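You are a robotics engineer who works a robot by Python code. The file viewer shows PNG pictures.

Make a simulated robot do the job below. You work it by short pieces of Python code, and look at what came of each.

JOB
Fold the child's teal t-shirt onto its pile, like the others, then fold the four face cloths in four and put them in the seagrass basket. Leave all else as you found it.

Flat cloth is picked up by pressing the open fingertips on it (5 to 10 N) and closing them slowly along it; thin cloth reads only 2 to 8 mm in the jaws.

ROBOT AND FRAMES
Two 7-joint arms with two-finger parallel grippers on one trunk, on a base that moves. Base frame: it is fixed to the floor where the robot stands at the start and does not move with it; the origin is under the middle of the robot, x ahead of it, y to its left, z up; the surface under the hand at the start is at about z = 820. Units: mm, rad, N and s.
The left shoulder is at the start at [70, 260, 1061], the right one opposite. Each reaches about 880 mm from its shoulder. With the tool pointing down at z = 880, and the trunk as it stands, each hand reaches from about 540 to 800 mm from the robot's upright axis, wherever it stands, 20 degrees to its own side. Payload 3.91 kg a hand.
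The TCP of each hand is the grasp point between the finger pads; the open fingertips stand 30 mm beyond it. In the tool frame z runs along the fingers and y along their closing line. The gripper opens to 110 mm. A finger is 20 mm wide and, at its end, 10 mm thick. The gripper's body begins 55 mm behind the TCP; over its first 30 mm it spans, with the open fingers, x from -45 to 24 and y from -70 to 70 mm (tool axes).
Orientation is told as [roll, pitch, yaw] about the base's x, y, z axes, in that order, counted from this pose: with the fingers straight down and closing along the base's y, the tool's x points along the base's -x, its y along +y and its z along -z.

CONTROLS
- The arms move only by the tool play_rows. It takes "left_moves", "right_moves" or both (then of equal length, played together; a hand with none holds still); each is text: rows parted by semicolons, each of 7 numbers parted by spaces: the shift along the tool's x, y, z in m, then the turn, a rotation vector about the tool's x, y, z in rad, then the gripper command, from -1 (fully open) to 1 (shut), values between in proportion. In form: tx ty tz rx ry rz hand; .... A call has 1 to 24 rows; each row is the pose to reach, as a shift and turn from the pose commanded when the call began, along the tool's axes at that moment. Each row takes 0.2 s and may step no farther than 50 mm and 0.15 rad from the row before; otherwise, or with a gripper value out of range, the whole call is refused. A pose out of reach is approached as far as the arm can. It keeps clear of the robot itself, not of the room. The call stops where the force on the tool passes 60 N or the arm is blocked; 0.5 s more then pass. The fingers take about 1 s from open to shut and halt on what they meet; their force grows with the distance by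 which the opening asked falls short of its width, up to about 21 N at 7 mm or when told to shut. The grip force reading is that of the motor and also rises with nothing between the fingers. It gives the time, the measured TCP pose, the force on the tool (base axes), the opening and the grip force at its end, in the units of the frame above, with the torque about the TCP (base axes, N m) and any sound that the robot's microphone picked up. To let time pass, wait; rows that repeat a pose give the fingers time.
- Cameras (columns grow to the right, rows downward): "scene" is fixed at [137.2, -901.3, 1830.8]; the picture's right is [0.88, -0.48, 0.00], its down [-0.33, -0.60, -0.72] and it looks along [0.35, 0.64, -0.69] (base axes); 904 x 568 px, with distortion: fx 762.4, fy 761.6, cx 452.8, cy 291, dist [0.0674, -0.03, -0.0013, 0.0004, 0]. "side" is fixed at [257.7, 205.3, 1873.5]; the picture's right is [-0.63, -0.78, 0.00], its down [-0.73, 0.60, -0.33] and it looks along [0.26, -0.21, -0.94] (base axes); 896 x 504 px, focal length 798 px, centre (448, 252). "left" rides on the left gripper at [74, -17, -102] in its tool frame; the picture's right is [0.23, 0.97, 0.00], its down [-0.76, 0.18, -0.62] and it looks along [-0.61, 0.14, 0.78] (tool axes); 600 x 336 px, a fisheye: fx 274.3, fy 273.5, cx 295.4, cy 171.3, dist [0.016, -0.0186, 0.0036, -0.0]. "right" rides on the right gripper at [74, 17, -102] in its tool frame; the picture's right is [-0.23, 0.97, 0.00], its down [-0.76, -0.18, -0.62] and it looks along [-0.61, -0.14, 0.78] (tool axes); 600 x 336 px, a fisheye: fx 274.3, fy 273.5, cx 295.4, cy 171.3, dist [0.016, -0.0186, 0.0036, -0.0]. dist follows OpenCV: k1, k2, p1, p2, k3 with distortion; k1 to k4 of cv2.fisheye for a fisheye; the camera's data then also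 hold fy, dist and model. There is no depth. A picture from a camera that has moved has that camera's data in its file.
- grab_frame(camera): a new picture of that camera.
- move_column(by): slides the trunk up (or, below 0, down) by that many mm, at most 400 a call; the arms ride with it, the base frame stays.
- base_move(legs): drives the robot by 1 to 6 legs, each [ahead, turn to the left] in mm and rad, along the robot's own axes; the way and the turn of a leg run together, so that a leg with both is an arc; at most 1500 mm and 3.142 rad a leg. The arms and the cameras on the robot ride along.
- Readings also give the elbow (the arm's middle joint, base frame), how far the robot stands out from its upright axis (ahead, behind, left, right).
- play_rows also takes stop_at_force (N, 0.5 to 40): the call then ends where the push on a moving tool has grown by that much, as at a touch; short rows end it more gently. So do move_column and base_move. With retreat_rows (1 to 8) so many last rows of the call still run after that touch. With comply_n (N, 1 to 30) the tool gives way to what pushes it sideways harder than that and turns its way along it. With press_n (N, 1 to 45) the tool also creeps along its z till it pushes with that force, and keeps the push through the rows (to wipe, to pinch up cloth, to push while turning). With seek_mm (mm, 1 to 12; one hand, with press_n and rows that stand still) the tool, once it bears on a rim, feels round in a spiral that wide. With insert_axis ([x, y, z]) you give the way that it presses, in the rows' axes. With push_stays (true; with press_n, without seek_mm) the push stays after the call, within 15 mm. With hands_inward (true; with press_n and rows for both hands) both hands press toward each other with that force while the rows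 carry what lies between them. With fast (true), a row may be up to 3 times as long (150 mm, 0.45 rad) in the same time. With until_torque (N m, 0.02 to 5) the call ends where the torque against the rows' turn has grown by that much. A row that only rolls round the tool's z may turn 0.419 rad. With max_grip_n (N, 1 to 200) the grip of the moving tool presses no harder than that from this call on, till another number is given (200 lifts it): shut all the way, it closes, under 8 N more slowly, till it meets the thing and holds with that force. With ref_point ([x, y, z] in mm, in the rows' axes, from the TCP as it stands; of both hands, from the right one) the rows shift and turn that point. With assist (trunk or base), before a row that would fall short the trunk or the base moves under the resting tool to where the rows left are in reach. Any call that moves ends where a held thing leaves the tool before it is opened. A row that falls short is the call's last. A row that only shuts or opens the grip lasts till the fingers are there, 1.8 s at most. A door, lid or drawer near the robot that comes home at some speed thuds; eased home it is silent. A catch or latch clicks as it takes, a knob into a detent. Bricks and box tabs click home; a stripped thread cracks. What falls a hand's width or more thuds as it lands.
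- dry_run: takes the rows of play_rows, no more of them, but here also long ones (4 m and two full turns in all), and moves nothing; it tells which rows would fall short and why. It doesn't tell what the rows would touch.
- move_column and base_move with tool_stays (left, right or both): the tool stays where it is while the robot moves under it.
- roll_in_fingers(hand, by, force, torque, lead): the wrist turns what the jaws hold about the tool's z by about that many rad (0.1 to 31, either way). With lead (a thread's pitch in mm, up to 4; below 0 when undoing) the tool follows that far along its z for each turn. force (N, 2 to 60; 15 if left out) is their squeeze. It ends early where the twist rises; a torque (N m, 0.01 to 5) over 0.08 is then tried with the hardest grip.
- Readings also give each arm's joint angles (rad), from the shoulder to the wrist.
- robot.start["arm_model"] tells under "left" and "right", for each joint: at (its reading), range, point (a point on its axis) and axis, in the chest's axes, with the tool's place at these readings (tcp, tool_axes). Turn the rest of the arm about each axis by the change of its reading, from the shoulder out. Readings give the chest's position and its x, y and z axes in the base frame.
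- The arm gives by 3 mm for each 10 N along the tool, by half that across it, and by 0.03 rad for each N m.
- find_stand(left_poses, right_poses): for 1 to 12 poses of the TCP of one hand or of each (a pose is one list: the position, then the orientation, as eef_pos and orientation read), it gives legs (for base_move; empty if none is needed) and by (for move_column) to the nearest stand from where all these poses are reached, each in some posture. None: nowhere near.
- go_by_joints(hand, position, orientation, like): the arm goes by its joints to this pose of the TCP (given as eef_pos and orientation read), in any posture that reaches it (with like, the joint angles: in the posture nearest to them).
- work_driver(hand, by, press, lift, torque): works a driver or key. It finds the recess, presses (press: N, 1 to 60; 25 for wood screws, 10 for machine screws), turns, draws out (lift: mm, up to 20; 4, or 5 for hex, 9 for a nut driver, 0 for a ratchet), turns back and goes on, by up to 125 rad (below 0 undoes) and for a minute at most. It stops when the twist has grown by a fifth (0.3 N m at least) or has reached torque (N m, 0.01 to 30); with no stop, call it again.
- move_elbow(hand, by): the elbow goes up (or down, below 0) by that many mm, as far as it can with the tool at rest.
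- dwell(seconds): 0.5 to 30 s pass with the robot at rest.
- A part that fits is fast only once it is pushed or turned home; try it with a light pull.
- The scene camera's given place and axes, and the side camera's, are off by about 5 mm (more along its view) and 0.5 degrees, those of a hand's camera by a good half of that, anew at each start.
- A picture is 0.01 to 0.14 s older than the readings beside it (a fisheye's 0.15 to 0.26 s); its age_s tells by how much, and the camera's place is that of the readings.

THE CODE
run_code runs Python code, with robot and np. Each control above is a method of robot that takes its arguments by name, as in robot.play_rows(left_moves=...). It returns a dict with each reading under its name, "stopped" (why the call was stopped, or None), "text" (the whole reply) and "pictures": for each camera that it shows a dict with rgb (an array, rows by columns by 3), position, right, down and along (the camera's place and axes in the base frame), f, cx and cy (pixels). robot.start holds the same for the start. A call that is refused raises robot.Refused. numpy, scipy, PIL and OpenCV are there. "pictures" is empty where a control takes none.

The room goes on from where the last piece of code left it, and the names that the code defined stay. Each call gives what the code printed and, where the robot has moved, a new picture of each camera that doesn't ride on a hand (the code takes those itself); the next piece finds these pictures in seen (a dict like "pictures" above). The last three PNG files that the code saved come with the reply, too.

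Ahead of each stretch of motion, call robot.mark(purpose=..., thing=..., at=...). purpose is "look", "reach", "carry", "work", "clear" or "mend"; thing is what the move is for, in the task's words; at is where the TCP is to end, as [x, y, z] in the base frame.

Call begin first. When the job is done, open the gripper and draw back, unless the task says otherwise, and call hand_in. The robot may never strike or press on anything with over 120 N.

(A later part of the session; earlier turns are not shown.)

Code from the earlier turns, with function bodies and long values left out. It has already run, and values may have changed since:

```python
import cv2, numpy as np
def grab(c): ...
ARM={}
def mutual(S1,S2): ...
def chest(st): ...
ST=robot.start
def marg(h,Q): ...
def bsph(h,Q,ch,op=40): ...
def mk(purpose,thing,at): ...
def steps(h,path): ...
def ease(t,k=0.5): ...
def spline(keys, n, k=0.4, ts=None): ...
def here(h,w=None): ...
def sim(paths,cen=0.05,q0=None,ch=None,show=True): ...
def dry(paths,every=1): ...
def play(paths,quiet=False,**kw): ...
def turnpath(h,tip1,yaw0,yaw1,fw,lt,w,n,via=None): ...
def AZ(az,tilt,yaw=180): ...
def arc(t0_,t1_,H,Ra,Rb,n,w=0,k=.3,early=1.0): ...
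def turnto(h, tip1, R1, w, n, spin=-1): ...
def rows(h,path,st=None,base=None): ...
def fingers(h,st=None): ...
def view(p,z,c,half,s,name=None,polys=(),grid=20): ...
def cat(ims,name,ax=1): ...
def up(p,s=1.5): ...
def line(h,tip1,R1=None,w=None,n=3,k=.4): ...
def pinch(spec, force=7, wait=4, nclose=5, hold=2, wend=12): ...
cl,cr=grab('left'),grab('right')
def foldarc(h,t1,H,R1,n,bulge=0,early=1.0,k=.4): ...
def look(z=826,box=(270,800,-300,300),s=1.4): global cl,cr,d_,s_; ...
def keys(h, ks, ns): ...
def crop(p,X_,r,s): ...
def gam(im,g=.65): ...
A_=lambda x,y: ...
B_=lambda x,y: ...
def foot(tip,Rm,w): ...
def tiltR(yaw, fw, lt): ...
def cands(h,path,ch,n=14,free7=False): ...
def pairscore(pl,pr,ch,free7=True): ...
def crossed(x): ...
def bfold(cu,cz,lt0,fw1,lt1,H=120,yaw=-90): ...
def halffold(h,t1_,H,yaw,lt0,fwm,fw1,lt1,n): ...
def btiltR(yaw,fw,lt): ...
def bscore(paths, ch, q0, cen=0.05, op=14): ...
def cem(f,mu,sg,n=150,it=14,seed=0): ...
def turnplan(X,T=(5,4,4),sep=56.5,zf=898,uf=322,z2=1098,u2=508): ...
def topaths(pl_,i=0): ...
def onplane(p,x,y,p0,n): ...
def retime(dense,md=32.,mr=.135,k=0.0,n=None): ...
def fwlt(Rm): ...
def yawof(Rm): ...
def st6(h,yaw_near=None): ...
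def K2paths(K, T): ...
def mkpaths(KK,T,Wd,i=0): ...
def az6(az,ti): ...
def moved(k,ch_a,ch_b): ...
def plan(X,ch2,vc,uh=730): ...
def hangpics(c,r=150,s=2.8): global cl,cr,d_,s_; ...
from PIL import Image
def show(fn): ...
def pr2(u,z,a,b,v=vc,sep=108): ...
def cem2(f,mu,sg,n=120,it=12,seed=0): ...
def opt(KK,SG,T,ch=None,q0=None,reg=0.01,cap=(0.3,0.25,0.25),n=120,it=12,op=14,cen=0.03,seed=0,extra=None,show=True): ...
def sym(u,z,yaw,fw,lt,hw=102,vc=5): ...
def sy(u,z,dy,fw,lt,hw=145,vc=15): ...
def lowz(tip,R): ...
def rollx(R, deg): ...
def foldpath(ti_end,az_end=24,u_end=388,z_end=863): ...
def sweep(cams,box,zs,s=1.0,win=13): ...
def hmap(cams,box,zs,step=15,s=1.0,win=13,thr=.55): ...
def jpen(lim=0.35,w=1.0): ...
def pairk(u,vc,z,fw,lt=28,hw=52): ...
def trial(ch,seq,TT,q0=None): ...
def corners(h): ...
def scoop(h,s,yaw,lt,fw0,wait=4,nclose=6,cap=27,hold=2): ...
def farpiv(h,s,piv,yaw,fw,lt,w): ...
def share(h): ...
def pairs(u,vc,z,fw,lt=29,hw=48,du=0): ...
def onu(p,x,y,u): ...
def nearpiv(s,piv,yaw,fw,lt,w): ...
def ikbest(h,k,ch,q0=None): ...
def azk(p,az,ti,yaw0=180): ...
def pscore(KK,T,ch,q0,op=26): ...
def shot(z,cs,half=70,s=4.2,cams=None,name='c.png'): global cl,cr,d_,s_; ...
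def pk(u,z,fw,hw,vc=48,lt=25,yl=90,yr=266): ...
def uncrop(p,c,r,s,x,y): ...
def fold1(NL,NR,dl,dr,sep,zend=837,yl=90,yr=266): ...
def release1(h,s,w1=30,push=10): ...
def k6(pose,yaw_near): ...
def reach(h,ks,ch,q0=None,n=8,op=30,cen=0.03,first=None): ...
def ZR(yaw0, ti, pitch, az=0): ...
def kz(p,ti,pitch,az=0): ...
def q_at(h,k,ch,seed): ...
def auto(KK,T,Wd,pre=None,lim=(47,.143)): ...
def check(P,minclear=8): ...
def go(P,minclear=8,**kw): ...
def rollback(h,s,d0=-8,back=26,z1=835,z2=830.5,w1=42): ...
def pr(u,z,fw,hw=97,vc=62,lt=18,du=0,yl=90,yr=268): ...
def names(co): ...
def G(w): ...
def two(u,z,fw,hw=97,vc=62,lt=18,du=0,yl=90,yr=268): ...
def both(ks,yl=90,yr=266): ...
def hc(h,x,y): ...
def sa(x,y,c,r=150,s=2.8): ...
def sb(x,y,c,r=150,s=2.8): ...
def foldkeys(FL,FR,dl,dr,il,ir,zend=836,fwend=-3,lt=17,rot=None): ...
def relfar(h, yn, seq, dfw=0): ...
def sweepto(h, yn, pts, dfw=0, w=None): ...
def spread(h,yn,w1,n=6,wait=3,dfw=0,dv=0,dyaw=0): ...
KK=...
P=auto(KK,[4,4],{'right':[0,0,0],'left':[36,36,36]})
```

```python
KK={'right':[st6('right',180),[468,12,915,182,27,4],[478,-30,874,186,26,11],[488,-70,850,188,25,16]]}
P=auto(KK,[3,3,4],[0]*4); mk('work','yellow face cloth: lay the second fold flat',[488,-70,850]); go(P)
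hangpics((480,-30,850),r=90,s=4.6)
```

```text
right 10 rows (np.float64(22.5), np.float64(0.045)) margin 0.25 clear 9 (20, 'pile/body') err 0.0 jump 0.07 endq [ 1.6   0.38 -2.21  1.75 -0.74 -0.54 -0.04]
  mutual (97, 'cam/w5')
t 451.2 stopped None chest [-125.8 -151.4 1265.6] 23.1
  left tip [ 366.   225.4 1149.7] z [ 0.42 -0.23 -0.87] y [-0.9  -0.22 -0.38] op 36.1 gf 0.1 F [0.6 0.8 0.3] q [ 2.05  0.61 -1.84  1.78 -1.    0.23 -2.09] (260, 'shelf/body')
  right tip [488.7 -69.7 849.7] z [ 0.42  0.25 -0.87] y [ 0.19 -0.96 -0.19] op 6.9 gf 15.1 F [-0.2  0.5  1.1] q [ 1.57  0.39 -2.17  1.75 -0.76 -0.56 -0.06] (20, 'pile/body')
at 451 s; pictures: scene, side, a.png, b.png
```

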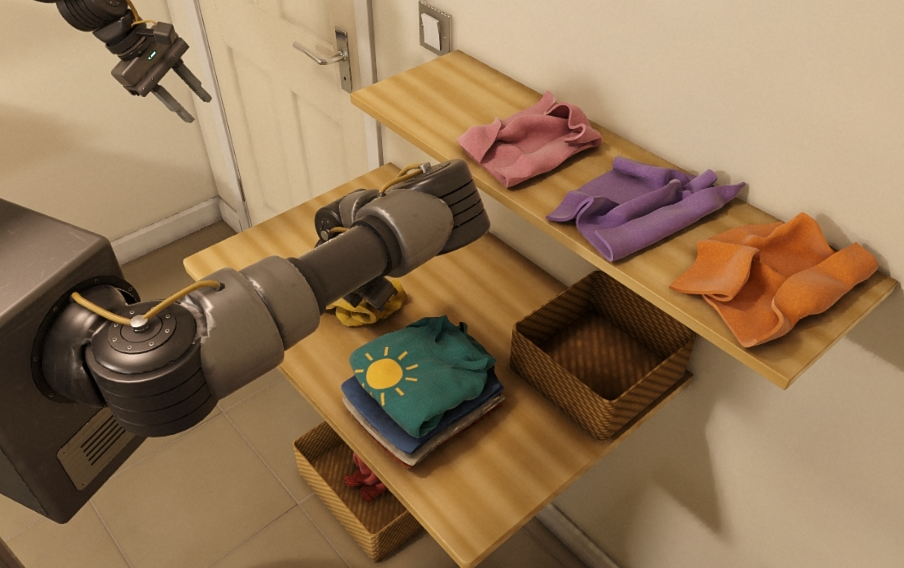

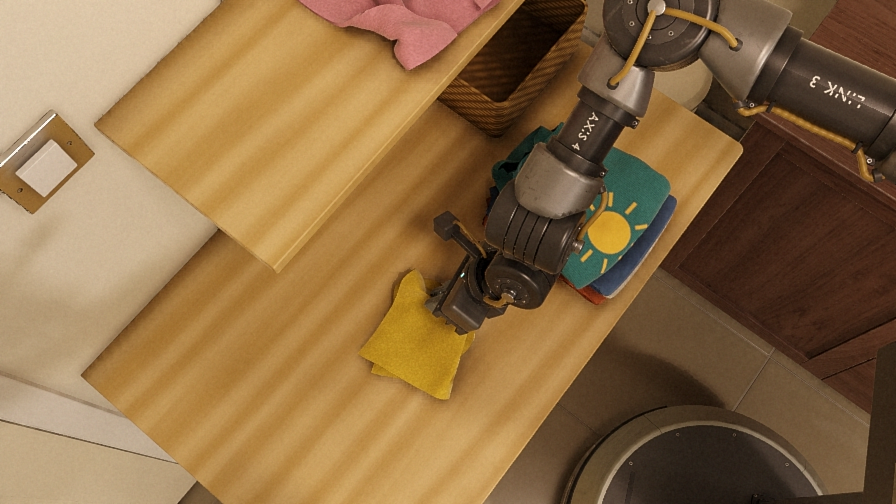

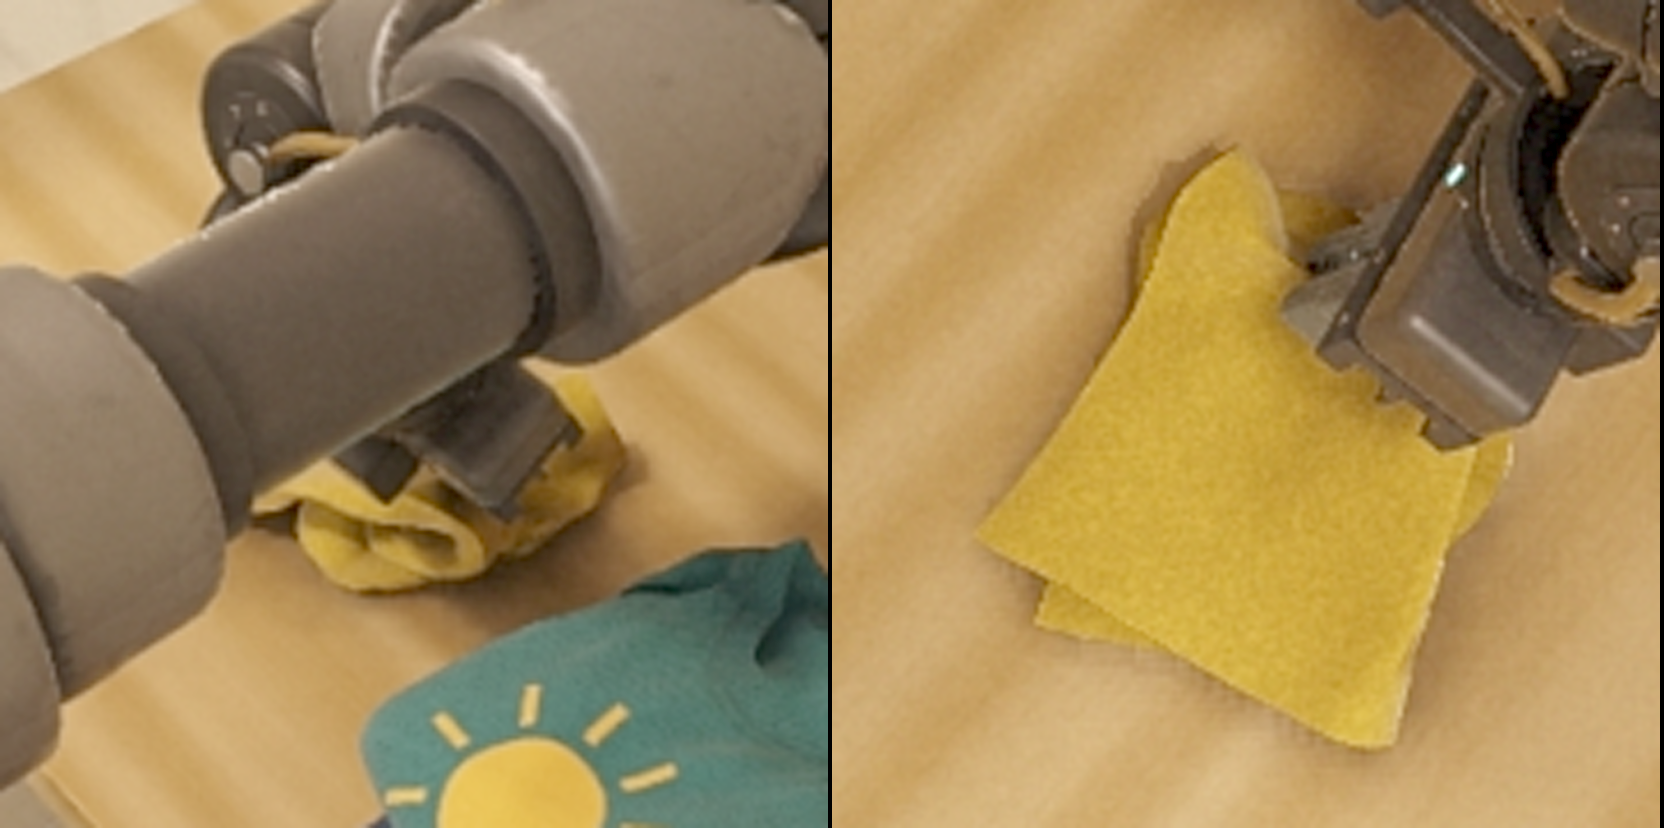

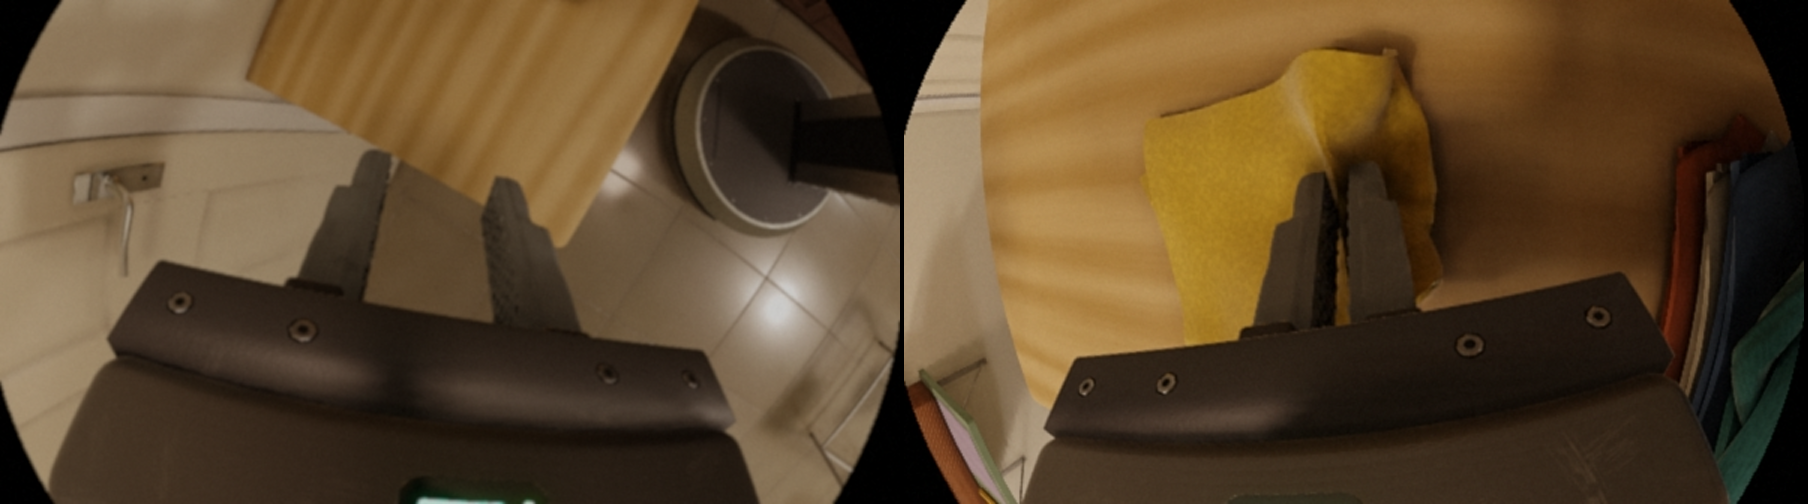

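```python
KK={'right':[st6('right',180),[482,-66,895,186,22,10],[470,-62,948,182,15,3]]}
P=auto(KK,[3,4],[0]*3); mk('mend','yellow face cloth: free the pleated half',[470,-62,948]); go(P)
hangpics((465,-60,890),r=90,s=4.6)
```

```text
right 7 rows (np.float64(16.3), np.float64(0.047)) margin 0.33 clear 0 (28, 'pile/body') err 0.0 jump 0.09 endq [ 1.78  0.27 -2.05  1.7  -1.14 -0.11  0.21]
  mutual (206, 'cam/w5')
t 453.3 stopped None chest [-125.6 -151.2 1266. ] 23.1
  left tip [ 366.2  225.5 1149.6] z [ 0.42 -0.23 -0.87] y [-0.9  -0.22 -0.38] op 36.1 gf 0.0 F [0.6 0.8 0.2] q [ 2.05  0.61 -1.84  1.78 -1.    0.23 -2.09] (259, 'shelf/body')
  right tip [470.8 -62.  948.2] z [ 0.25  0.05 -0.97] y [ 0.04 -1.   -0.04] op 6.8 gf 15.5 F [-0.2 -0.3 -0.3] q [ 1.78  0.27 -2.05  1.7  -1.14 -0.11  0.2 ] (45, 'shelf/cam')
at 454 s; pictures: scene, side, a.png, b.png
```

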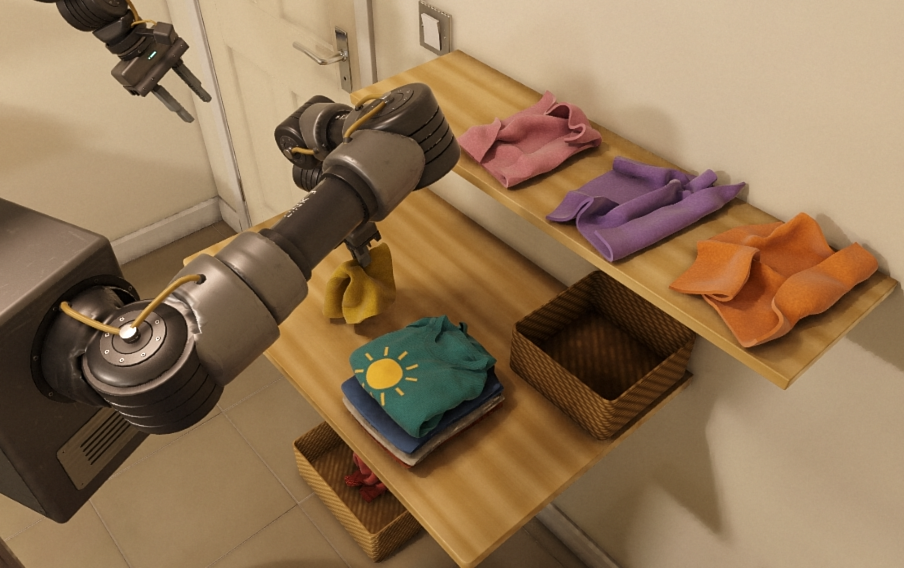

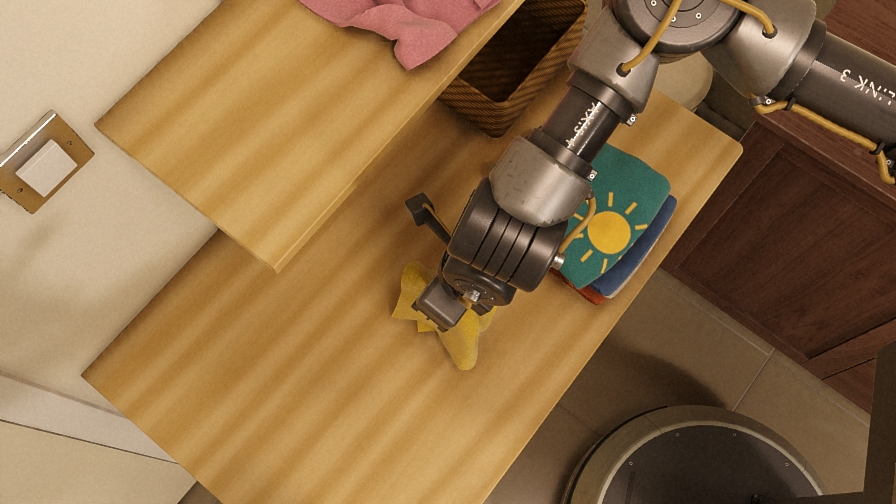

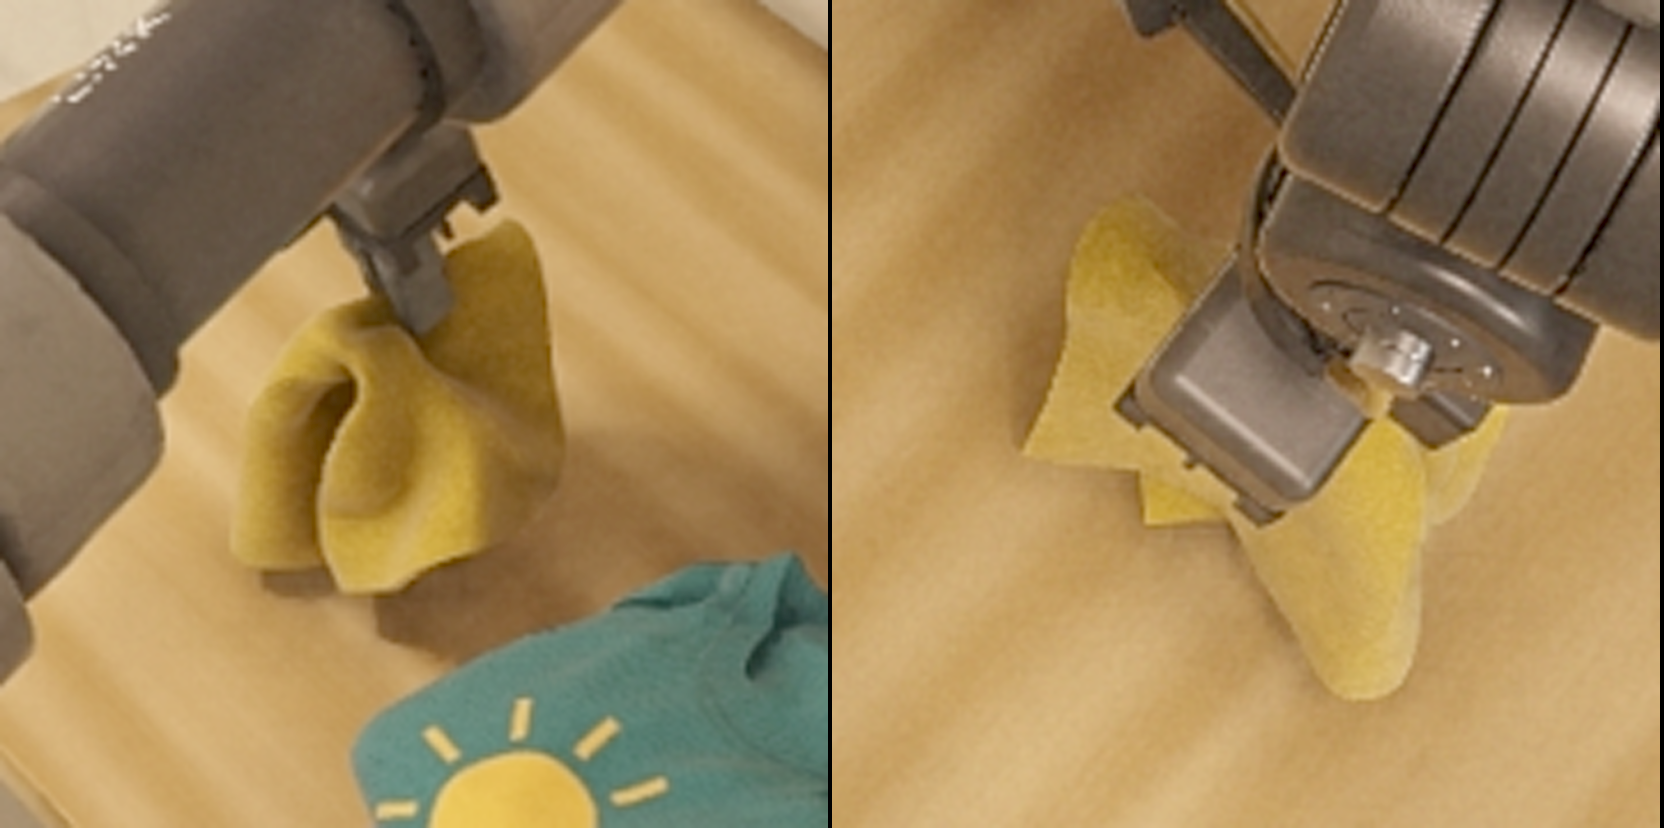

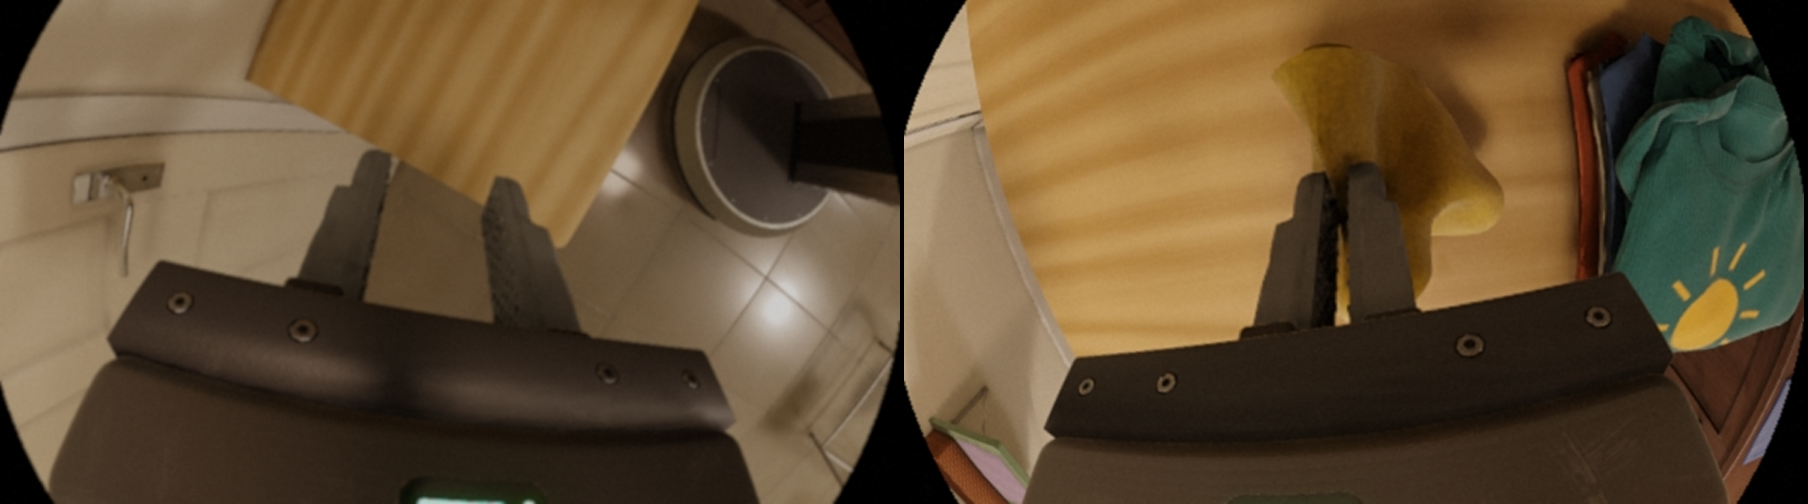

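```python
KK={'right':[st6('right',180),[460,-25,920,180,10,0],[448,18,878,179,8,-6],[442,55,848,178,8,-10]]}
P=auto(KK,[3,3,4],[0]*4); ok=check(P)
if ok:
    mk('mend','yellow face cloth: lay the second fold flat',[442,55,848]); go(P)
    hangpics((440,15,850),r=90,s=4.6)
```

```text
right 10 rows (np.float64(23.0), np.float64(0.042)) margin 0.08 clear 0 (52, 'shelf/cam') err 0.0 jump 0.12 endq [ 1.52 -0.32 -2.28  0.75 -1.21  0.31  0.01]
  mutual (82, 'finger/w5')
  right 10 rows (np.float64(23.0), np.float64(0.042)) margin 0.08 clear 0 (52, 'shelf/cam') err 0.0 jump 0.12 endq [ 1.52 -0.32 -2.28  0.75 -1.21  0.31  0.01]
  mutual (82, 'finger/w5')
t 456.2 stopped None chest [-125.9 -151.  1266. ] 23.1
  left tip [ 366.   225.6 1149.7] z [ 0.42 -0.23 -0.87] y [-0.9  -0.22 -0.38] op 36.1 gf 0.1 F [0.7 0.9 0.5] q [ 2.05  0.61 -1.84  1.78 -1.    0.23 -2.09] (260, 'shelf/body')
  right tip [441.2  55.8 847.7] z [ 0.14 -0.17 -0.98] y [-0.04 -0.99  0.16] op 6.6 gf 15.5 F [-0.3 -0.2  0.4] q [ 1.51 -0.31 -2.24  0.74 -1.23  0.27 -0.01] (84, 'counter/finger')
at 456 s; pictures: scene, side, a.png, b.png
```

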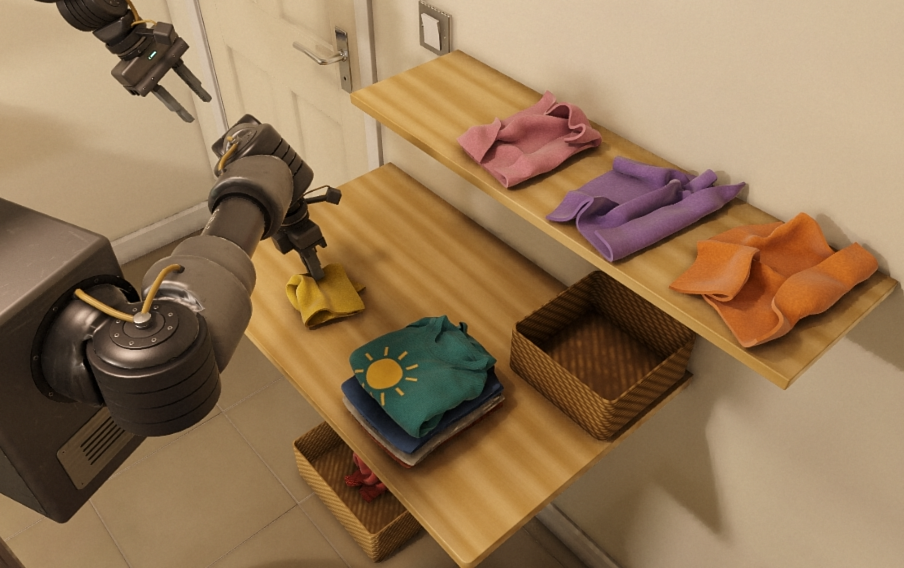

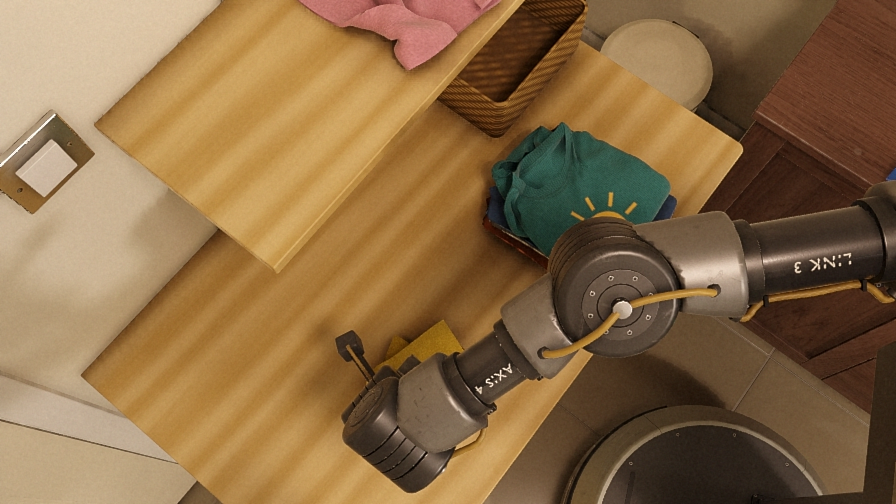

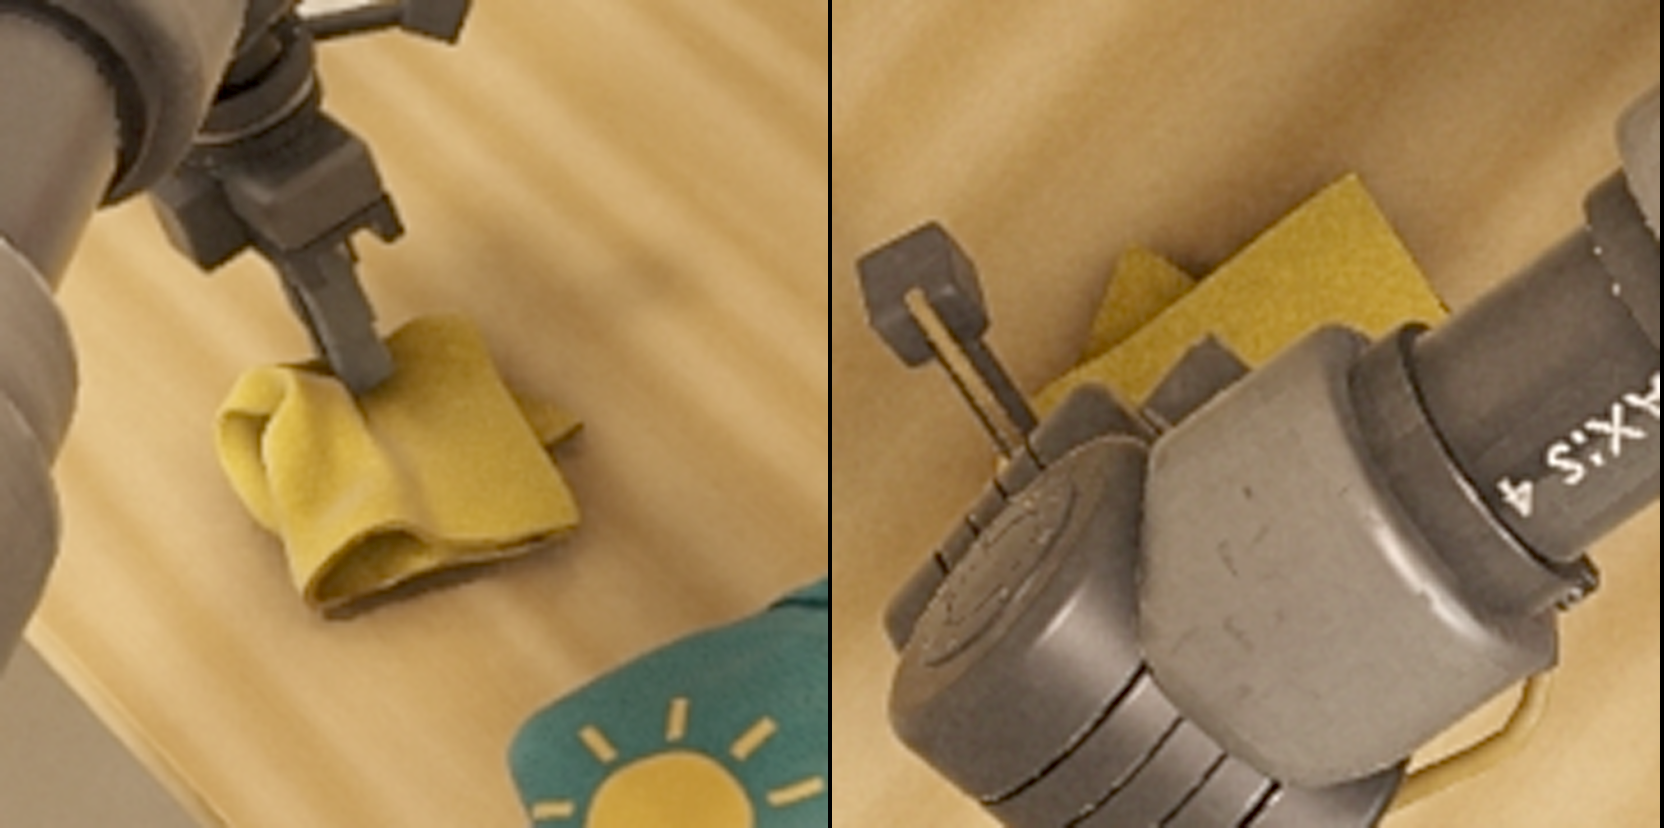

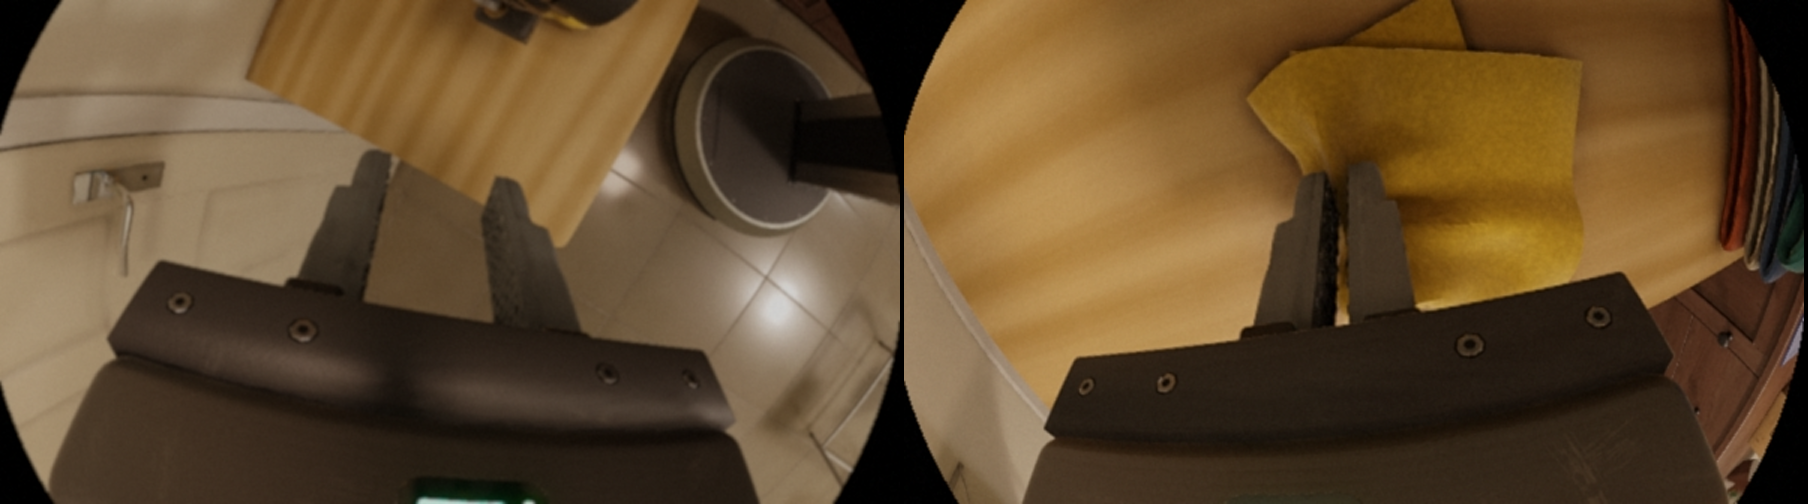

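```python
t,Rm,w=here('right')
KK={'right':[st6('right',180),[441,60,849,178,8,-9],[440,55,880,180,11,-4],[432,5,925,182,17,4]]}
P=auto(KK,[3,2,4],[0,34,40,40]); mk('clear','yellow face cloth: let go of the second fold',[432,5,925]); go(P)
look(832,(300,600,-130,170),2.9)
Image.fromarray(gam(view(cr,832,(440,20),130,3.2,polys=foot(*here('right'))),.8)).save('c.png')
```

```text
right 9 rows (np.float64(21.1), np.float64(0.062)) margin 0.08 clear 0 (80, 'counter/finger') err 0.0 jump 0.19 endq [ 1.72  0.09 -2.03  1.62 -1.16 -0.17  0.32]
  mutual (80, 'finger/w5')
t 458.5 stopped None chest [-125.9 -151.4 1264.6] 23.1
  left tip [ 365.9  225.3 1149.8] z [ 0.42 -0.23 -0.87] y [-0.9  -0.22 -0.38] op 36.1 gf 0.2 F [1.  0.6 0.4] q [ 2.05  0.61 -1.84  1.78 -1.    0.23 -2.09] (260, 'shelf/body')
  right tip [432.    4.2 926.2] z [ 0.29  0.07 -0.95] y [ 0.04 -1.   -0.06] op 39.6 gf 0.0 F [-0.1 -0.1 -0.1] q [ 1.73  0.09 -2.04  1.62 -1.15 -0.16  0.33] (91, 'shelf/cam')
at 459 s; pictures: scene, side, a.png, b.png, c.png
```

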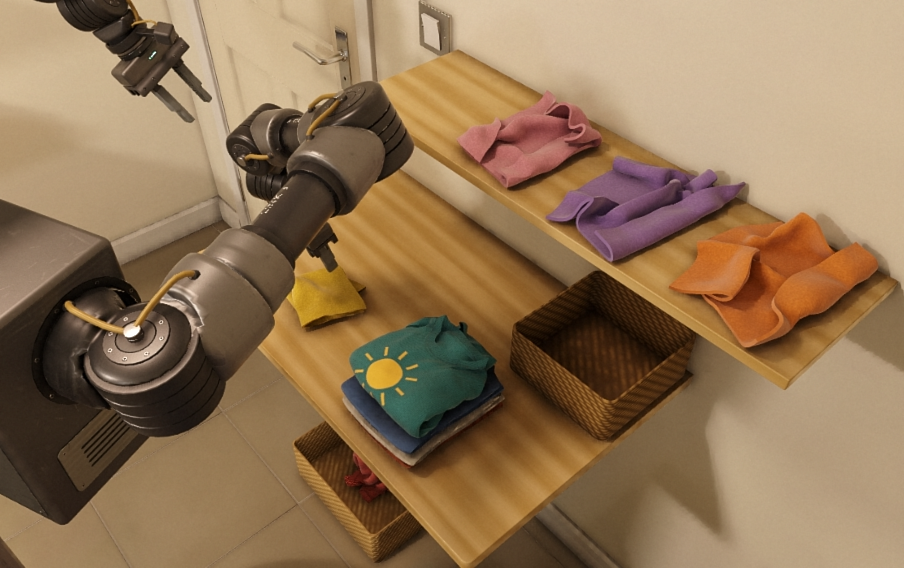

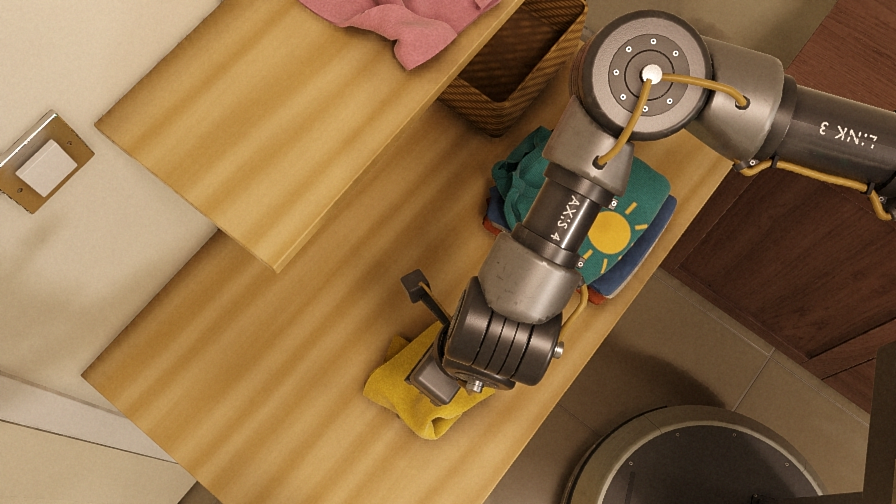

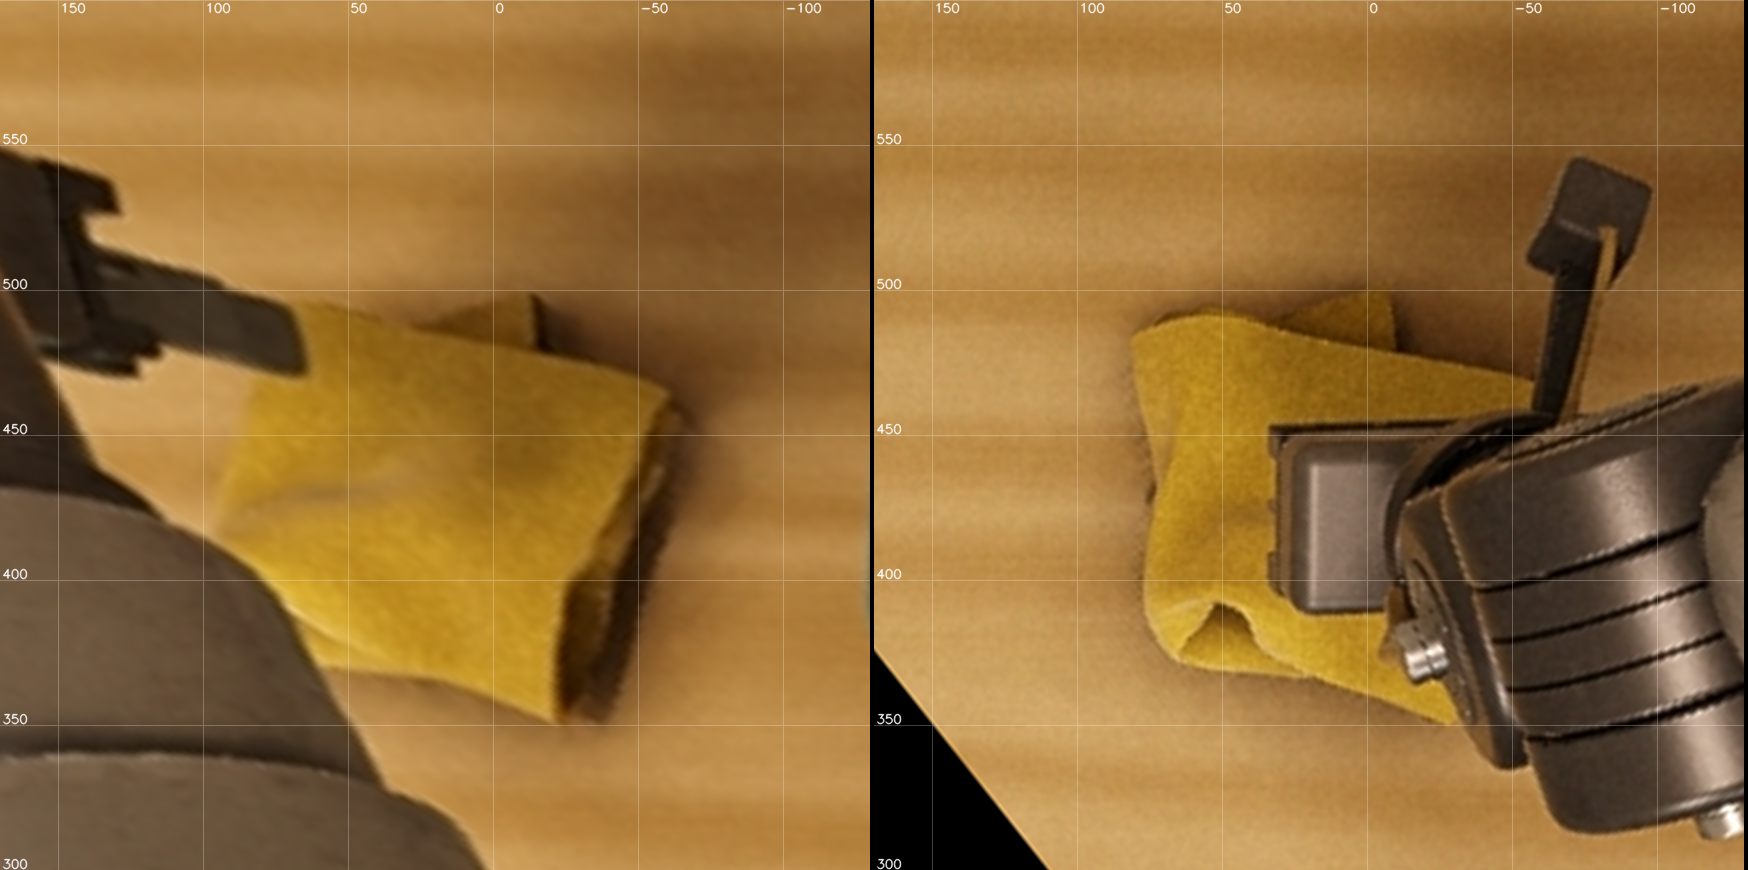

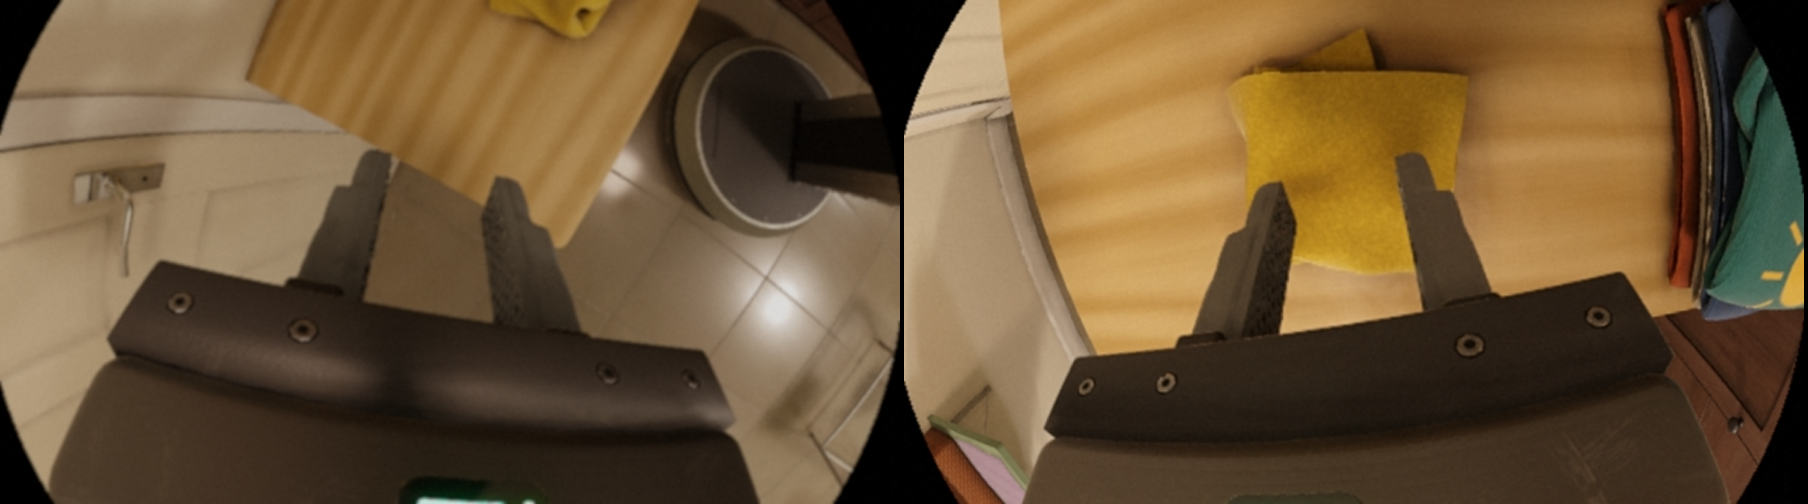

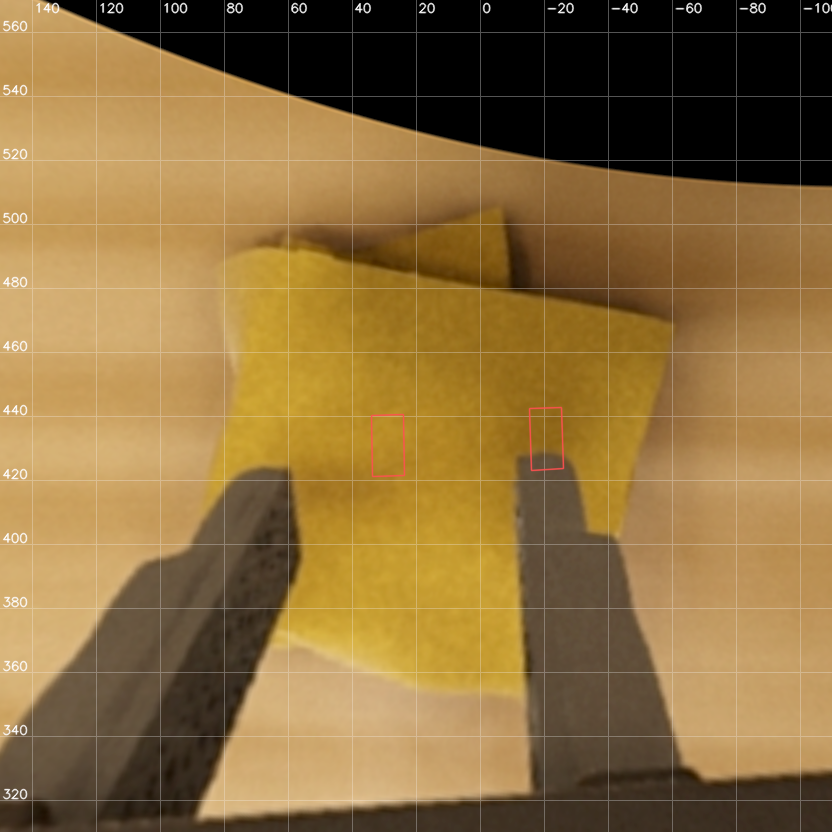

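```python
ch1=chest(ST); qs={h:np.array(ST[h+'_joint angles']) for h in ARM}
def best_pair(kl,kr,ch,sg=(8,6,6),op=30,seedL=None,seedR=None):
    KK={'left':[moved(st6('left',kl[3]),chest(ST),ch) if False else st6('left',kl[3]),kl],'right':[st6('right',kr[3]),kr]}
    SG={h:[[0]*6,[0,0,0,*sg]] for h in ARM}
    return opt(KK,SG,[8],ch=ch,n=60,it=6,op=op)
def static(kl,kr,ch,op=30):
    S={};o=[]
    for h,k in(('left',kl),('right',kr)):
        k0=st6(h,k[3] if abs(st6(h,k[3])[3]-k[3])<170 else None)
        r_,q=reach(h,[list(k)],ch,first=moved(k0,chest(ST),ch),n=12,op=op); S[h]=bsph(h,q[None],ch,op)[0]; o.append((r_[0],q))
    print('  L',o[0],'\n  R',o[1],'\n  mutual',mutual(S['left'],S['right']))
print('left near / right far')
static([362,-20,832,170,26,0],[457,-44,832,170,-3,5],ch1)
static([362,-20,832,170,26,-12],[457,-44,832,170,2,15],ch1)
print('left far / right near')
static([457,-44,832,170,0,-15],[362,-20,832,170,26,10],ch1)
```

```text
left near / right far
  L ((0.3, 0, (64, 'counter/finger')), array([ 1.41, -0.1 , -1.96,  1.6 , -1.05, -0.6 , -0.51])) 
  R ((0.33, 0, (34, 'shelf/w5')), array([ 1.53,  0.23, -2.07,  1.3 , -0.99,  0.15,  0.12])) 
  mutual (39, 'cam/w6')
  L ((0.47, 0, (62, 'counter/finger')), array([ 1.35,  0.07, -1.89,  1.66, -0.85, -0.56, -0.73])) 
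  R ((0.34, 0, (47, 'pile/body')), array([ 1.51,  0.37, -2.03,  1.5 , -0.83, -0.05,  0.13])) 
  mutual (36, 'cam/body')
left far / right near
  L ((0.01, 13, (64, 'counter/finger')), array([ 1.54, -0.39, -2.56,  0.78, -0.42,  0.7 , -0.49])) 
  R ((0.31, 0, (60, 'counter/finger')), array([ 1.53,  0.02, -2.17,  1.85, -1.15, -0.65,  0.86])) 
  mutual (7, 'fore/w5')
at 459 s; pictures: none, as the robot has not moved
```

```python
def avg(cam,n=6):
    ps=[grab(cam) for _ in range(n)]; p=dict(ps[-1]); p['rgb']=np.mean([q['rgb'].astype(float) for q in ps],0).round().astype(np.uint8); return p
sa_=avg('scene'); la_=avg('left')
cat([gam(crop(sa_,(420,0,835),50,8),.7),gam(crop(la_,(400,40,835),50,8),.8)],'a.png')
```

```text
at 459 s; pictures: a.png
```

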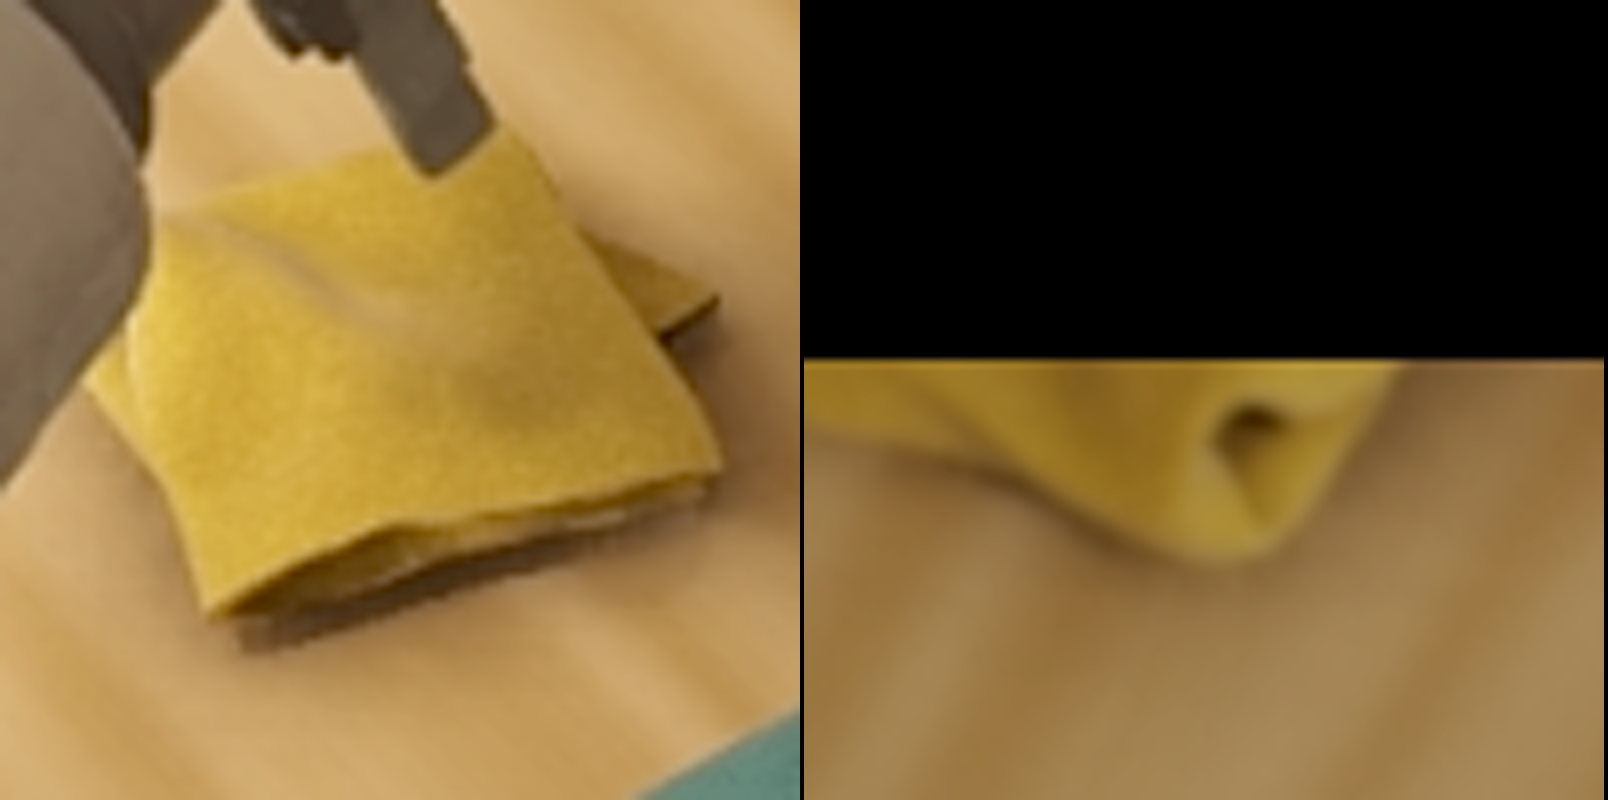

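```python
kl=azk([368,-17,848],-14,26); kr=[454,-37,846,166,1,4]; print(np.round(kl,1))
KK={'left':[st6('left',100),[345,130,1040,125,27,-14],[348,15,900,160,27,-9],kl],
    'right':[st6('right',180),[446,-25,900,172,7,6],[453,-36,862,167,2,5],kr]}
SG={'left':[[0]*6,[20,20,20,8,6,6],[8,8,8,4,4,4],[0]*6],'right':[[0]*6,[5,5,5,4,4,4],[0,0,0,0,2,2],[0]*6]}
K1,Q1=opt(KK,SG,[5,5,4],n=60,it=6,op=30)
P=auto(K1,[5,5,4],{'left':[36,30,29,29],'right':[40,30,29,29]}); print(check(P))
```

```text
[368.  -17.  848.  166.   25.3  -6.7]
score -0.076 [[0.78 0.88 0.68 0.46 0.19]]
left [[366, 225, 1150, 100, 26, -15], [345, 130, 1040, 125, 27, -14], [348, 15, 900, 160, 27, -9], [368, -17, 848, 166, 25, -7]] endq [ 1.44 -0.01 -1.93  1.64 -0.94 -0.53 -0.66]
right [[432, 4, 926, 182, 17, 4], [446, -25, 900, 172, 7, 6], [453, -36, 862, 167, 2, 5], [454, -37, 846, 166, 1, 4]] endq [ 1.56  0.21 -2.06  1.37 -1.02  0.07  0.26]
  left 15 rows (np.float64(33.7), np.float64(0.119)) margin 0.39 clear 14 (81, 'counter/finger') err 0.0 jump 0.15 endq [ 1.44 -0.01 -1.94  1.64 -0.94 -0.53 -0.66]
  right 15 rows (np.float64(10.2), np.float64(0.064)) margin 0.34 clear 13 (46, 'shelf/w5') err 0.0 jump 0.04 endq [ 1.56  0.21 -2.06  1.37 -1.02  0.07  0.26]
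  mutual (19, 'cam/w6')
True
at 459 s; pictures: none, as the robot has not moved
```

```python
K1['left'][-1]=azk([367,-17,850],-14,28); K1['left'][-2][4]=29; K1['right'][-1][4]=0
P=auto(K1,[5,5,4],{'left':[36,30,29,29],'right':[40,30,29,29]})
mk('mend','yellow face cloth: corners of its skewed upper half',[410,-27,847]); go(P)
shot(832,[('left',(385,-5)),('right',(455,-25))],half=70,s=5.5)
```

```text
left 14 rows (np.float64(41.4), np.float64(0.142)) margin 0.41 clear 13 (83, 'counter/finger') err 0.0 jump 0.19 endq [ 1.43  0.01 -1.93  1.68 -0.92 -0.58 -0.67]
  right 14 rows (np.float64(9.9), np.float64(0.063)) margin 0.34 clear 13 (43, 'shelf/w5') err 0.0 jump 0.04 endq [ 1.56  0.21 -2.06  1.35 -1.02  0.09  0.25]
  mutual (28, 'cam/w6')
t 461.7 stopped None chest [-125.4 -151.4 1267.1] 23.1
  left tip [367.1 -17.8 850.1] z [ 0.46 -0.11 -0.88] y [-0.24 -0.97  0.  ] op 30.2 gf 0.1 F [0.3 0.3 0.2] q [ 1.41  0.01 -1.92  1.67 -0.93 -0.59 -0.68] (84, 'counter/finger')
  right tip [454.  -37.3 844.8] z [-0.    0.07 -1.  ] y [-0.24 -0.97 -0.07] op 29.5 gf 0.2 F [0.2 0.1 0.2] q [ 1.54  0.22 -2.02  1.34 -1.04  0.07  0.23] (41, 'shelf/w5')
at 462 s; pictures: scene, side, c.png, b.png
```

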